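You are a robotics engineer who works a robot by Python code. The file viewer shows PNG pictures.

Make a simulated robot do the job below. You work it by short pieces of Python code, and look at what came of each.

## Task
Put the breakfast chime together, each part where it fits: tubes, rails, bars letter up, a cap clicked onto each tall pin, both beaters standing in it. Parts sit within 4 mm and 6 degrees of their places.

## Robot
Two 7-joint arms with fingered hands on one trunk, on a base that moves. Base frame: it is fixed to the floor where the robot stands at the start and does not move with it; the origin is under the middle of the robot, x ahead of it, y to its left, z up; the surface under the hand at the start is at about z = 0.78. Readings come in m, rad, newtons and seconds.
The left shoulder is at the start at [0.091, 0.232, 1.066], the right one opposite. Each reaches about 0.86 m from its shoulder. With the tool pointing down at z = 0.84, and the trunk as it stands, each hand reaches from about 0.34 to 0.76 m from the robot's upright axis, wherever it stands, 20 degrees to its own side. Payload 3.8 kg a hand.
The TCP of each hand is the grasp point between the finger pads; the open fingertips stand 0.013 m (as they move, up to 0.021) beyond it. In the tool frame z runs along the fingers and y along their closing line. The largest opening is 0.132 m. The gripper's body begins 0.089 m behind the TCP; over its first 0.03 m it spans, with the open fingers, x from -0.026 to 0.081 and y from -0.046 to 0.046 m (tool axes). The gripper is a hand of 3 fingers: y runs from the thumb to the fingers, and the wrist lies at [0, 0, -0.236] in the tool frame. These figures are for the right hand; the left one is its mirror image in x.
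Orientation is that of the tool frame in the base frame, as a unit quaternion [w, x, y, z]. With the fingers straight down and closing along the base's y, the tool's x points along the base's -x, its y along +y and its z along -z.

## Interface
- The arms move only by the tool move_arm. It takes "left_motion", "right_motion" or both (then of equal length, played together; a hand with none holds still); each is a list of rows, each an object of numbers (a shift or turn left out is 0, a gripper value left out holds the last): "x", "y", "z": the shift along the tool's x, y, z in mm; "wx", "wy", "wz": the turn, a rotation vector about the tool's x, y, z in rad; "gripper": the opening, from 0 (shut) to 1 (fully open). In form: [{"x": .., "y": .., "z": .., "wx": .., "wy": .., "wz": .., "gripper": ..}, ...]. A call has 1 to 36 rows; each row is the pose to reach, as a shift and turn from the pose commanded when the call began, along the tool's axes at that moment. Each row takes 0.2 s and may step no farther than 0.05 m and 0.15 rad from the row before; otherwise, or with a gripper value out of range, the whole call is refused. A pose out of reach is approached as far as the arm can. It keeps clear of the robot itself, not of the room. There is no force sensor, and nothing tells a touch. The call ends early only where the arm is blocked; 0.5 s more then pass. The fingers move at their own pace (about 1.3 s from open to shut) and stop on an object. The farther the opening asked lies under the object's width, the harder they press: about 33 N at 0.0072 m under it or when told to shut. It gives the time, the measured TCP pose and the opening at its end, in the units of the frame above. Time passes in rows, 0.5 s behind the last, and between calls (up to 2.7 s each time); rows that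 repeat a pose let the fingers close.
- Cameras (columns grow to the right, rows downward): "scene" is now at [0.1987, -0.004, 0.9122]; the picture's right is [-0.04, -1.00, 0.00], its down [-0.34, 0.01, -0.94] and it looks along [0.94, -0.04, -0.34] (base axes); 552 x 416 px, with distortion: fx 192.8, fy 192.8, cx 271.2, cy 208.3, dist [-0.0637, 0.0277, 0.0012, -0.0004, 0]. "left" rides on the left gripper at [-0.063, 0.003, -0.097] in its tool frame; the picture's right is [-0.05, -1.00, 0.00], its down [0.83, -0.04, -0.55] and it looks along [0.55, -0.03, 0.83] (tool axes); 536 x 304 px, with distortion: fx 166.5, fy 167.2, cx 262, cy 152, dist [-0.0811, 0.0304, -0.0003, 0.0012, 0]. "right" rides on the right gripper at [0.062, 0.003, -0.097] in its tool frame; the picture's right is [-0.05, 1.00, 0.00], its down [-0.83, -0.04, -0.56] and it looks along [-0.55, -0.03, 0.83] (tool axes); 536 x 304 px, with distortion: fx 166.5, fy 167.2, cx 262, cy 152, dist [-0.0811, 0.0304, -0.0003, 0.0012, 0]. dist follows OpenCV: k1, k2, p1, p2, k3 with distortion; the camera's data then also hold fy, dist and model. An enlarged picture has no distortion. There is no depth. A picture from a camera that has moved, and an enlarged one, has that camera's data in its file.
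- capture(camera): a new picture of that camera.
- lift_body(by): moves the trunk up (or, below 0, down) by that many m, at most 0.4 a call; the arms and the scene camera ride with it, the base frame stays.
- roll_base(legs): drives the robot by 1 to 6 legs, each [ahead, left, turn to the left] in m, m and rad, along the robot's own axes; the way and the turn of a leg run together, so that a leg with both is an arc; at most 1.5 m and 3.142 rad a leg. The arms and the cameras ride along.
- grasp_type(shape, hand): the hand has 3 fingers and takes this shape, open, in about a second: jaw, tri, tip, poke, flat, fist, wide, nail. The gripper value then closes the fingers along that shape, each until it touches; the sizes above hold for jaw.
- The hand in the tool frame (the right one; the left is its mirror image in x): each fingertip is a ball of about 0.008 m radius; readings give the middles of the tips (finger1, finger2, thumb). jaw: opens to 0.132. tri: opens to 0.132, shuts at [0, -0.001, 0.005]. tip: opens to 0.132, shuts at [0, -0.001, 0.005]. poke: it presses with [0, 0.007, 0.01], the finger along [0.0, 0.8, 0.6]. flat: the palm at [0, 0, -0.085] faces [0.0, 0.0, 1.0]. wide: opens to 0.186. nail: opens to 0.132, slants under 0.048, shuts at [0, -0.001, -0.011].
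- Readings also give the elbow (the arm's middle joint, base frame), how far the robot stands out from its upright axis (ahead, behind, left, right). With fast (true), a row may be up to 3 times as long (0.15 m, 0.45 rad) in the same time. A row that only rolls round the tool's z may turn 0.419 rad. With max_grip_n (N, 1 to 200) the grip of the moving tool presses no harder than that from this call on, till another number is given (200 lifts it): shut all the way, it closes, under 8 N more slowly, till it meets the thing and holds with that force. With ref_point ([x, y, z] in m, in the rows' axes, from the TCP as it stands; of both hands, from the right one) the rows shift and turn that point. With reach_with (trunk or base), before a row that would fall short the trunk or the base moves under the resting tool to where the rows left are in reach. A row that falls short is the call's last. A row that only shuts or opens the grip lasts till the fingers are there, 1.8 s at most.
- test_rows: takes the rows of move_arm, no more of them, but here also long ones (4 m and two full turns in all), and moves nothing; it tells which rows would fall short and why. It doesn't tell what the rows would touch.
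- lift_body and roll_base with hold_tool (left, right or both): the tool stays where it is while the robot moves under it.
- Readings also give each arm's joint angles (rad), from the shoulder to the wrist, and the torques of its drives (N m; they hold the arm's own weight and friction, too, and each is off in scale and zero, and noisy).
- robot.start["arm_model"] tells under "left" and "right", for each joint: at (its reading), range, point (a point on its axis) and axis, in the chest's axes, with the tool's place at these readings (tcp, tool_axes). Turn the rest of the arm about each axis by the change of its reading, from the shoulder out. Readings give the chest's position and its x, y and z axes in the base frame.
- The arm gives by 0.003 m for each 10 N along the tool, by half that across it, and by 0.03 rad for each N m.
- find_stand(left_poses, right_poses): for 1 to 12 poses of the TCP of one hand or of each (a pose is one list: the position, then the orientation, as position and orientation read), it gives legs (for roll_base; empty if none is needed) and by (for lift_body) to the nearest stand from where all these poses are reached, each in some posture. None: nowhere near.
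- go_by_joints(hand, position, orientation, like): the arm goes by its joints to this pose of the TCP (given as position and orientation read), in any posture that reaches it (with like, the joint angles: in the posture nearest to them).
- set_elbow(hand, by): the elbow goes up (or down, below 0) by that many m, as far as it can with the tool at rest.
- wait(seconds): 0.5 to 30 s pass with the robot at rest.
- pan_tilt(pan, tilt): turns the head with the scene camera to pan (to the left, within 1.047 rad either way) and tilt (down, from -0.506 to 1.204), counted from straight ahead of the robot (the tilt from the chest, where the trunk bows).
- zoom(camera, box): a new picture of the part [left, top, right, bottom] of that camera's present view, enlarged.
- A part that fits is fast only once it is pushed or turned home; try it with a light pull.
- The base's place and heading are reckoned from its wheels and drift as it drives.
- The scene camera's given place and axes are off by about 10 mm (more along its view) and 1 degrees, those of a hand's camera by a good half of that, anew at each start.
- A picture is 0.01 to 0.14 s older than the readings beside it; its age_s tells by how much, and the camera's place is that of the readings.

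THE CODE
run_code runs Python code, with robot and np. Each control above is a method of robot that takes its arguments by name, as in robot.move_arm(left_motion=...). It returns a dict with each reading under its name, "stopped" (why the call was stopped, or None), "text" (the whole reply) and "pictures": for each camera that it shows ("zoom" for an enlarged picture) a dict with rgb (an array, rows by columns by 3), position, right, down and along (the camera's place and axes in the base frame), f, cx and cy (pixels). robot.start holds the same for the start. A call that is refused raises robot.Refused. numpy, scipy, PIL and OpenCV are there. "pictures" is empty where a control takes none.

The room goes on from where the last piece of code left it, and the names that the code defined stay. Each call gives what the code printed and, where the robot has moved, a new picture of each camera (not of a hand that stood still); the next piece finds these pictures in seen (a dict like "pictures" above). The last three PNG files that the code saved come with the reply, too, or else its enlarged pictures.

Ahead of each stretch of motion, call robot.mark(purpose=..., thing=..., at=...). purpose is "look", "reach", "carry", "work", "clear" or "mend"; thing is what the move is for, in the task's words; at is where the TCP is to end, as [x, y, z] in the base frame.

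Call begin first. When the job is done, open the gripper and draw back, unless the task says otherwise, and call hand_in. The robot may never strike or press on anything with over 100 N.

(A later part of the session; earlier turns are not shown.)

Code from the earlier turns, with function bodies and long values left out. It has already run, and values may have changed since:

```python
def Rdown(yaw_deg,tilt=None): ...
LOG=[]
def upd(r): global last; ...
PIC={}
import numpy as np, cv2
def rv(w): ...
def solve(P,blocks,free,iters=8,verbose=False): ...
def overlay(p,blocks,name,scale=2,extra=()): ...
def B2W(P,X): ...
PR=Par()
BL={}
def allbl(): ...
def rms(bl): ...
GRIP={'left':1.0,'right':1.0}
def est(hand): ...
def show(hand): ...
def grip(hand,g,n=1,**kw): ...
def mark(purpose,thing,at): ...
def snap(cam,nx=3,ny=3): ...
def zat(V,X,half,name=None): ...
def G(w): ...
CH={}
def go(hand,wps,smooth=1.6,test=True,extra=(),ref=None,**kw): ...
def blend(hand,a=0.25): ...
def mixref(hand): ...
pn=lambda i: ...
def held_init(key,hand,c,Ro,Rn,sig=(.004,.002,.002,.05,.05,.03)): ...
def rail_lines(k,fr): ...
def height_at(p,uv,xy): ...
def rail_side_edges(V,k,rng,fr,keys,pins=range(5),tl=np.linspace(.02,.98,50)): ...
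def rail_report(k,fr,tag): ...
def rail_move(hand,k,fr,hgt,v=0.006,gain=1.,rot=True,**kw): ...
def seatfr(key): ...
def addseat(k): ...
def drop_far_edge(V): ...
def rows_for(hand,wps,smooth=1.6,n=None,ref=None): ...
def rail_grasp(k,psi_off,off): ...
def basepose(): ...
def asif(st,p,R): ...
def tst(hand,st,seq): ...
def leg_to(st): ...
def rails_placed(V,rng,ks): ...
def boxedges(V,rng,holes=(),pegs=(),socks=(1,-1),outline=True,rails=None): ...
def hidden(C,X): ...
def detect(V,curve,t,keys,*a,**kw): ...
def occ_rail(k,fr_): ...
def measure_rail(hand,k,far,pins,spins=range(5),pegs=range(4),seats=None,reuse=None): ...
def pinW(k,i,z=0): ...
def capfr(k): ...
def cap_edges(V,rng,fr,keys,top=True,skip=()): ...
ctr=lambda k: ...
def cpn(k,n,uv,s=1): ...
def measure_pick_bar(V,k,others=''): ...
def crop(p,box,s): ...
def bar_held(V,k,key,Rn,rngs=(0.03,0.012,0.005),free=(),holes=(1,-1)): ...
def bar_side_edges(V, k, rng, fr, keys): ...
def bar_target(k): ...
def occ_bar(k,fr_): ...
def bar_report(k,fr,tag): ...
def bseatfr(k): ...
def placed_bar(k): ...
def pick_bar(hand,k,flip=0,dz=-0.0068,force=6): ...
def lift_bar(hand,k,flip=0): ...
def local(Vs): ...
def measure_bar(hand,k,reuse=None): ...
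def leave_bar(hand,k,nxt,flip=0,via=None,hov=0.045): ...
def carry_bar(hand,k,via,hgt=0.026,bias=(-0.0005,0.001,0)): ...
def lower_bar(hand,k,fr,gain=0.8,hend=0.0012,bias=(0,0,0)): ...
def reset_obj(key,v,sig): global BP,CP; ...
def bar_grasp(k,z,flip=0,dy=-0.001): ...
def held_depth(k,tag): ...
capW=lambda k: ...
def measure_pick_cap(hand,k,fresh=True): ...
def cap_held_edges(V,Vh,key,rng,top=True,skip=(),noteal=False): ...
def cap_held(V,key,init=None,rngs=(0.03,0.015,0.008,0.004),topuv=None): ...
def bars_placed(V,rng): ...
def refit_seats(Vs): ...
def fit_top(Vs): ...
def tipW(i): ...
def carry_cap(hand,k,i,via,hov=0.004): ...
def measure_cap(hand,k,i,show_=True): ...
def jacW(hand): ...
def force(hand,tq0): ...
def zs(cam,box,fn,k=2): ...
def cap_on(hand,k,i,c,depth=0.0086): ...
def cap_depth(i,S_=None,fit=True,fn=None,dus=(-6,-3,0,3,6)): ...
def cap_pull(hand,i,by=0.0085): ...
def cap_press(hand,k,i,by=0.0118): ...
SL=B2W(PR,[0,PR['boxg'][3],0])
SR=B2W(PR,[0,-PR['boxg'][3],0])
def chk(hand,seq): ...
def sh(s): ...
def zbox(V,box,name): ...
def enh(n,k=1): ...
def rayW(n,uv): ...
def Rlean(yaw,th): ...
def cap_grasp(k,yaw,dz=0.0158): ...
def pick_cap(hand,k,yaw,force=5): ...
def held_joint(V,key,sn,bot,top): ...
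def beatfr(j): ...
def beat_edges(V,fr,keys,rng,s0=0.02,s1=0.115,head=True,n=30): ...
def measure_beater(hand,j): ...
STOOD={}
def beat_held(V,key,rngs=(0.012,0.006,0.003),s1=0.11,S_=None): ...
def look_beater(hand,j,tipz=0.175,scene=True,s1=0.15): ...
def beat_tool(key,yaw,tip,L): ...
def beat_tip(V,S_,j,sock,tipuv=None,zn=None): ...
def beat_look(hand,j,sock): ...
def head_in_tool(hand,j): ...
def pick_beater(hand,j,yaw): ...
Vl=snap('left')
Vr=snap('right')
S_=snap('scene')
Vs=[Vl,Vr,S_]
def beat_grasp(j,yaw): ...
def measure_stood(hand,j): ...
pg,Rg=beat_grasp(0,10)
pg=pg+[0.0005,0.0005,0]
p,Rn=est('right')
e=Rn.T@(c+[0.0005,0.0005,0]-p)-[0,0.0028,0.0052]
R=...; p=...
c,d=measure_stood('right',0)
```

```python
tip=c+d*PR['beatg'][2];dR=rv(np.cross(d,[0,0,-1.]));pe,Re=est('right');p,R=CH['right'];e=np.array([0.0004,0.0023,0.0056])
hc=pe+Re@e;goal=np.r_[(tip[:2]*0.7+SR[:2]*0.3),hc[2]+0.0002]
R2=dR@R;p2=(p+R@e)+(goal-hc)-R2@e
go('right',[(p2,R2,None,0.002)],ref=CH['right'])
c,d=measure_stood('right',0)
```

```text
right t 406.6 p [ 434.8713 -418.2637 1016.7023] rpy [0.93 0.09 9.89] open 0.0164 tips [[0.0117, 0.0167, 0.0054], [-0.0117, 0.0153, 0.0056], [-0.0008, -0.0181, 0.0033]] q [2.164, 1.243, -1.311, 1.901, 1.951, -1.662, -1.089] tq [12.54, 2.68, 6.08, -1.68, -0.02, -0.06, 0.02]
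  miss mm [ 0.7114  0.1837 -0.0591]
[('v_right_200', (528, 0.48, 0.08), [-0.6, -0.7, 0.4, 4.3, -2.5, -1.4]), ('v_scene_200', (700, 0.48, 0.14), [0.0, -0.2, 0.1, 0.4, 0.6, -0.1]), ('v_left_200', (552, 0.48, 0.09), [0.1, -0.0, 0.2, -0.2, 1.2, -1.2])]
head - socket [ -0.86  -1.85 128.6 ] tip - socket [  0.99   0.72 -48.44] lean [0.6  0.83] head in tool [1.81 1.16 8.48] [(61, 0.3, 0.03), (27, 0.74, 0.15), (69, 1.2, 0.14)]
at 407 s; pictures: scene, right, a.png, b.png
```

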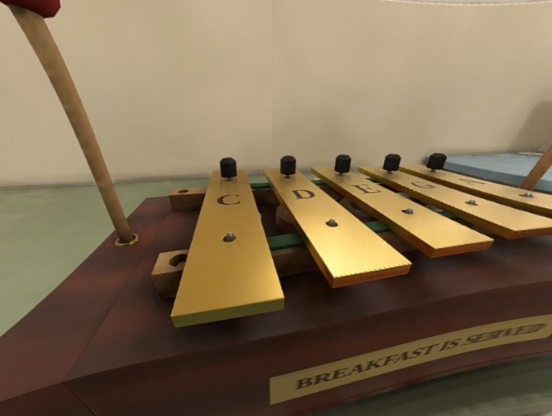

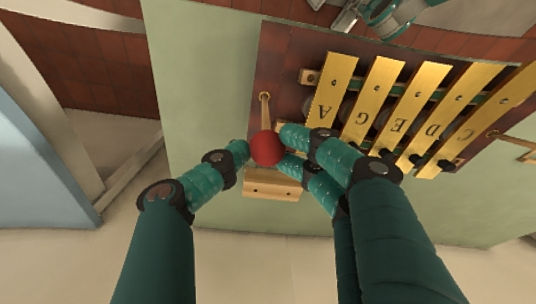

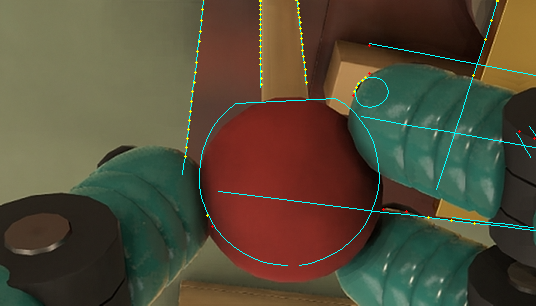

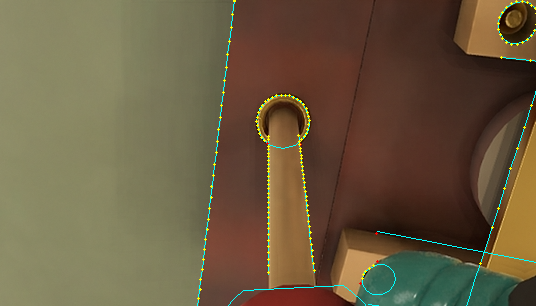

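```python
pe,Re=est('right');hc=pe+Re@[0.0004,0.002,0.0054];PR.add('beat0',[hc[0],hc[1],SR[2]+0.1314,0,0],[.004,.004,.002,.03,.03])
c,d=measure_stood('right',0)
```

```text
[('v_right_200', (529, 0.55, 0.07), [-0.5, -0.7, 0.3, 4.4, -1.6, -1.4]), ('v_scene_200', (700, 0.5, 0.14), [0.1, -0.3, 0.2, 0.4, 1.2, 0.4]), ('v_left_200', (558, 0.55, 0.1), [0.1, 0.1, -0.0, -0.6, 1.9, -0.4])]
head - socket [ -0.19  -1.8  131.68] tip - socket [  0.65   0.55 -45.37] lean [0.27 0.76] head in tool [1.26 1.2  5.35] [(88, 0.45, 0.07), (25, 1.4, 0.36), (68, 1.02, 0.03)]
at 407 s; pictures: a.png, b.png
```

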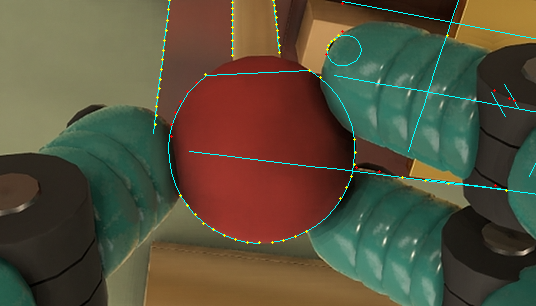

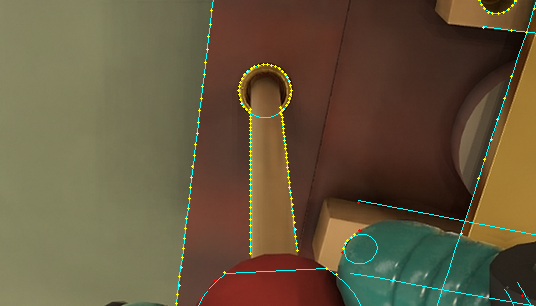

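```python
tip=c+d*PR['beatg'][2];p,R=CH['right'];dv=np.r_[(tip-c)[:2]*0.95,0]
go('right',[(p+dv,rv(np.cross(d,[0,0,-1.])*0.6)@R,None,0.0015)],ref=CH['right'])
pe,Re=est('right');hc=pe+Re@[0.001,0.0014,0.0054];PR.add('beat0',[hc[0],hc[1],SR[2]+0.1314,0,0],[.004,.004,.002,.03,.03])
c,d=measure_stood('right',0)
```

```text
right t 407.8 p [ 435.8066 -416.0731 1017.3449] rpy [0.47 0.3  9.86] open 0.0171 tips [[0.0117, 0.0167, 0.0054], [-0.0117, 0.0153, 0.0056], [-0.0008, -0.0181, 0.0033]] q [2.187, 1.236, -1.354, 1.904, 1.953, -1.641, -1.086] tq [13.13, 3.39, 6.54, -1.28, 0.16, -0.04, 0.06]
  miss mm [0.8533 0.1426 0.5836]
[('v_right_201', (522, 0.51, 0.07), [-0.3, -0.3, -0.2, 0.2, -0.3, -1.5]), ('v_scene_201', (735, 0.5, 0.13), [0.1, 0.0, 0.6, 0.1, 0.3, -0.4]), ('v_left_201', (556, 0.46, 0.11), [0.1, 0.3, 0.2, 0.3, 1.2, -0.1])]
head - socket [  0.24   1.11 131.78] tip - socket [ -0.76   0.52 -45.29] lean [-0.32 -0.19] head in tool [1.67 1.23 4.7 ] [(88, 0.28, 0.06), (27, 1.13, 0.19), (71, 1.27, 0.14)]
at 408 s; pictures: scene, a.png, b.png
```

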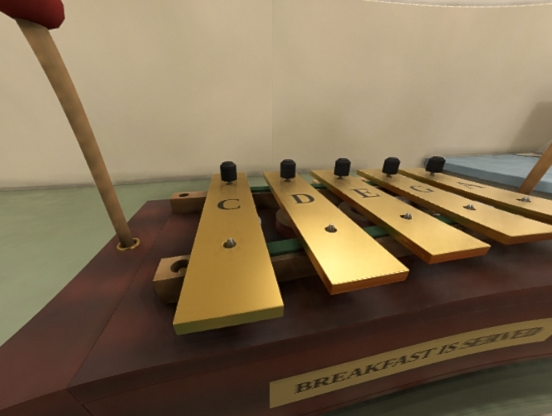

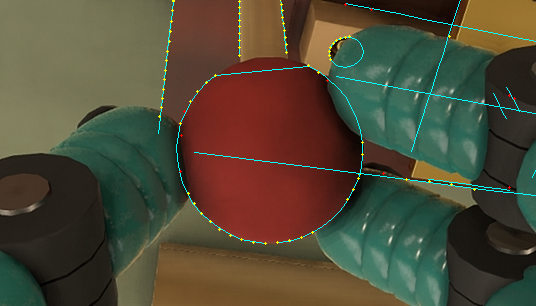

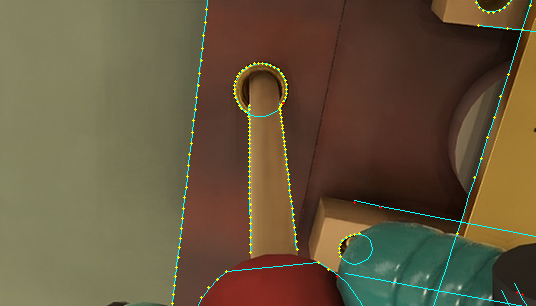

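```python
mark('clear','beater',[0.42,-0.52,1.09])
r=upd(robot.move_arm(right_motion=[{'gripper':G(w)} for w in (0.021,0.026,0.034,0.048)]));GRIP['right']=G(0.048);show('right')
c,d=measure_stood('right',0)
```

```text
right t 409.8 p [ 435.775  -415.7704 1017.8303] rpy [0.49 0.28 9.88] open 0.0471 tips [[0.0122, 0.0326, 0.0049], [-0.0116, 0.0317, 0.0046], [0.0002, -0.0331, 0.0038]] q [2.189, 1.236, -1.354, 1.904, 1.955, -1.641, -1.086] tq [12.52, 2.44, 6.5, -1.65, 0.08, 0.01, 0.01]
[('v_right_202', (524, 0.43, 0.06), [-0.2, -0.2, -0.0, 0.1, -1.0, -1.4]), ('v_scene_202', (735, 0.53, 0.13), [0.3, -0.1, 0.1, 0.4, 0.6, -0.2]), ('v_left_202', (573, 0.53, 0.09), [0.1, 0.5, -0.1, 0.5, 1.0, -0.5])]
head - socket [ -0.48   0.56 131.81] tip - socket [ -0.64   0.28 -45.26] lean [-0.05 -0.09] head in tool [2.63 0.48 5.33] [(99, 0.33, 0.04), (27, 0.77, 0.3), (80, 1.26, 0.2)]
at 410 s; pictures: scene, right, a.png, b.png
```

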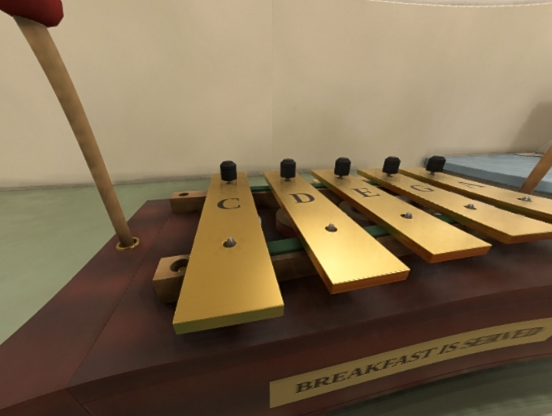

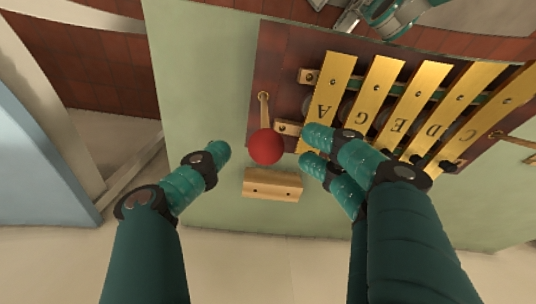

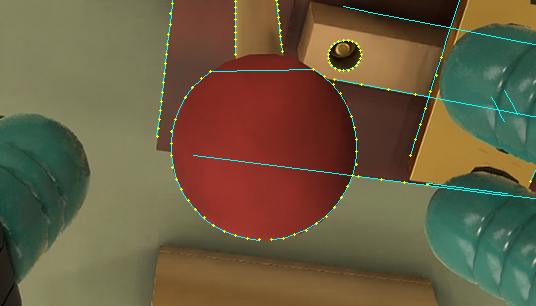

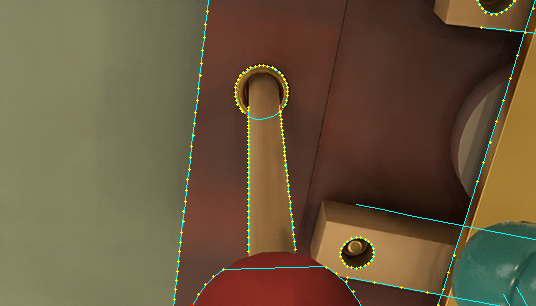

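```python
p,R=CH['right']
go('right',[(p+[0,0,0.052],R,None,0.018),(np.array([0.44,-0.47,1.09]),Rdown(10),G(0.07),0.035),(np.array([0.45,-0.56,1.10]),Rdown(10),G(0.10),0.035)],ref=CH['right'])
Vl=snap('left');Vr=snap('right');S_=snap('scene');Vs=[Vl,Vr,S_];fit_top(Vs)
for j in (0,1):
    for kk in [kk for kk in BL if kk[0]=='beat%d'%j]: BL.pop(kk)
    for v in (Vl,Vr): zat(v,np.array(PR['beat%d'%j][:3]),26,'g%s%d'%(v['cam'],j))
    PR.add('beat%d'%j,PR['beat%d'%j].copy(),[.004,.004,.003,.03,.03])
for rng in (0.02,0.01,0.004):
    for j in (0,1):
        for v in Vs: BL[('beat%d'%j,v['name'])]=beat_edges(v,beatfr(j),['beat%d'%j],rng,s1=0.105)
        solve(PR,[b for v in Vs for b in BL[('beat%d'%j,v['name'])]],['beat%d'%j])
for j,S in ((0,SR),(1,SL)):
    b=PR['beat%d'%j];print('beater',j,'head - socket',np.round((b[:3]-S)*1000,1),'lean deg',np.round(np.degrees(b[3:]),1),[len(np.concatenate([x['f'](PR) for x in BL[('beat%d'%j,v['name'])]])) for v in Vs])
[cap_depth(j,S_,fit=False) for j in range(5)]
print({k:np.round(PR[k]*1000,1).tolist() for k in PR.keys() if k.startswith('seatb') or k.startswith('seatr')})
overlay(PIC['gleft0'],allbl(),'a.png',1);overlay(PIC['gleft1'],allbl(),'b.png',1);zat(Vr,B2W(PR,[0,-0.06,0.04]),60,'t2');overlay(PIC['t2'],[],'c.png',2)
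```

```text
right t 412.1 p [ 450.4824 -560.4859 1100.3467] rpy [-0.03 -0.07  9.97] open 0.0969 tips [[0.0122, 0.0582, 0.0064], [-0.0125, 0.0588, 0.0048], [-0.0003, -0.0586, 0.0051]] q [2.211, 1.279, -1.283, 1.403, 1.874, -1.908, -1.576] tq [13.15, 1.64, 5.93, -1.11, -0.05, 0.03, 0.01]
  miss mm [ 0.4824 -0.4859  0.3467]
[('v_left_203', (551, 0.46, 0.1), [0.2, 0.5, 0.0, 0.6, 1.0, -0.6]), ('v_right_203', (546, 0.5, 0.09), [-0.5, -0.2, -0.2, 1.5, 0.7, -0.4]), ('v_scene_203', (738, 0.46, 0.12), [0.4, -0.0, 0.1, 0.1, 0.8, -0.3])]
beater 0 head - socket [ -0.1   0.4 131.7] lean deg [-0.2 -0.2] [101, 100, 17]
beater 1 head - socket [  0.5   0.6 131.2] lean deg [0.6 0.4] [101, 0, 72]
pin 0 depth mm 9.77 [9.8 9.8 9.8 9.8 9.8 9.8]
pin 1 depth mm 9.83 [9.8 9.8 9.9 9.8 9.8 9.9]
pin 2 depth mm 9.8 [9.8 9.8 9.8 9.8 9.8 9.8]
pin 3 depth mm 9.77 [9.8 9.8 9.8 9.8 9.8 9.8]
pin 4 depth mm 9.77 [9.8 9.8 9.8 9.8 9.8 9.8]
{'seatb': [-0.8, -0.6, 10.1], 'seatr2': [43.6, 0.6, 15.9, 1.0, 0.1, 1521.6], 'seatr1': [-42.4, 0.6, 15.9, -1.1, -0.6, 1620.9], 'seatbA': [0.8, -111.3, 25.0, -3.1, -0.2, -3.7], 'seatbG': [0.4, -56.0, 25.1, 1.0, 1.7, -9.7], 'seatbE': [0.9, 1.5, 25.1, 2.5, 0.7, -0.1], 'seatbC': [0.0, 113.3, 25.0, 0.0, 1.0, -1.0], 'seatbD': [0.1, 57.0, 25.0, 1.8, 0.6, 4.4]}
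at 412 s; pictures: scene, right, a.png, b.png, c.png
```

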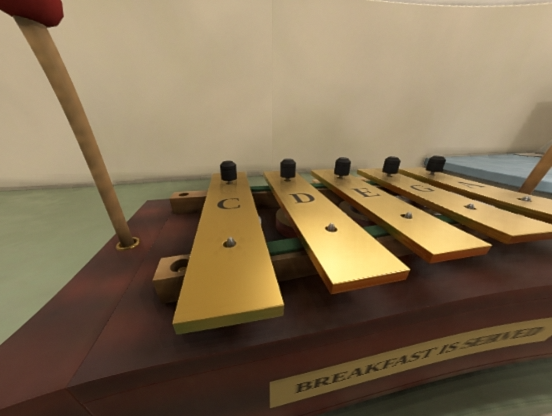

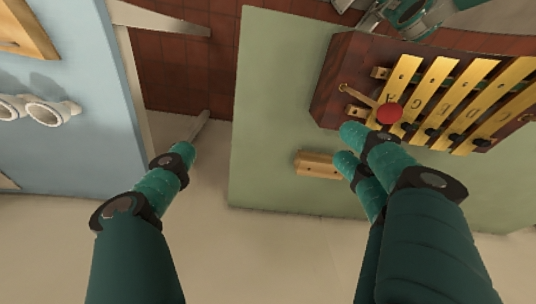

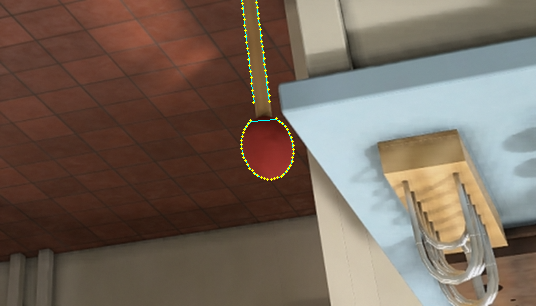

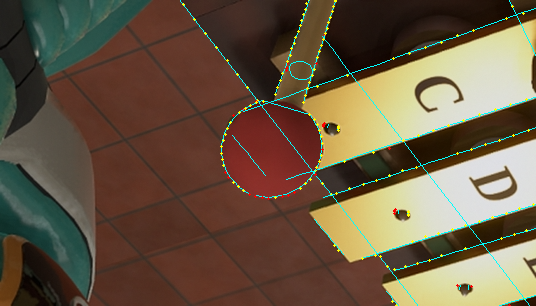

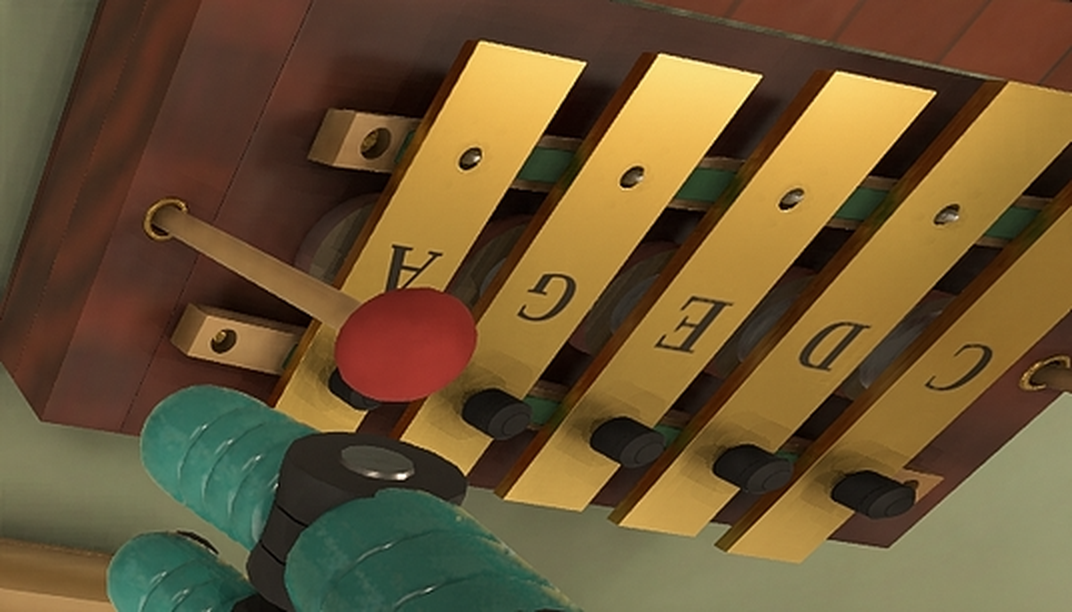

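Request:
hand_in()

```text
Handed in.
```

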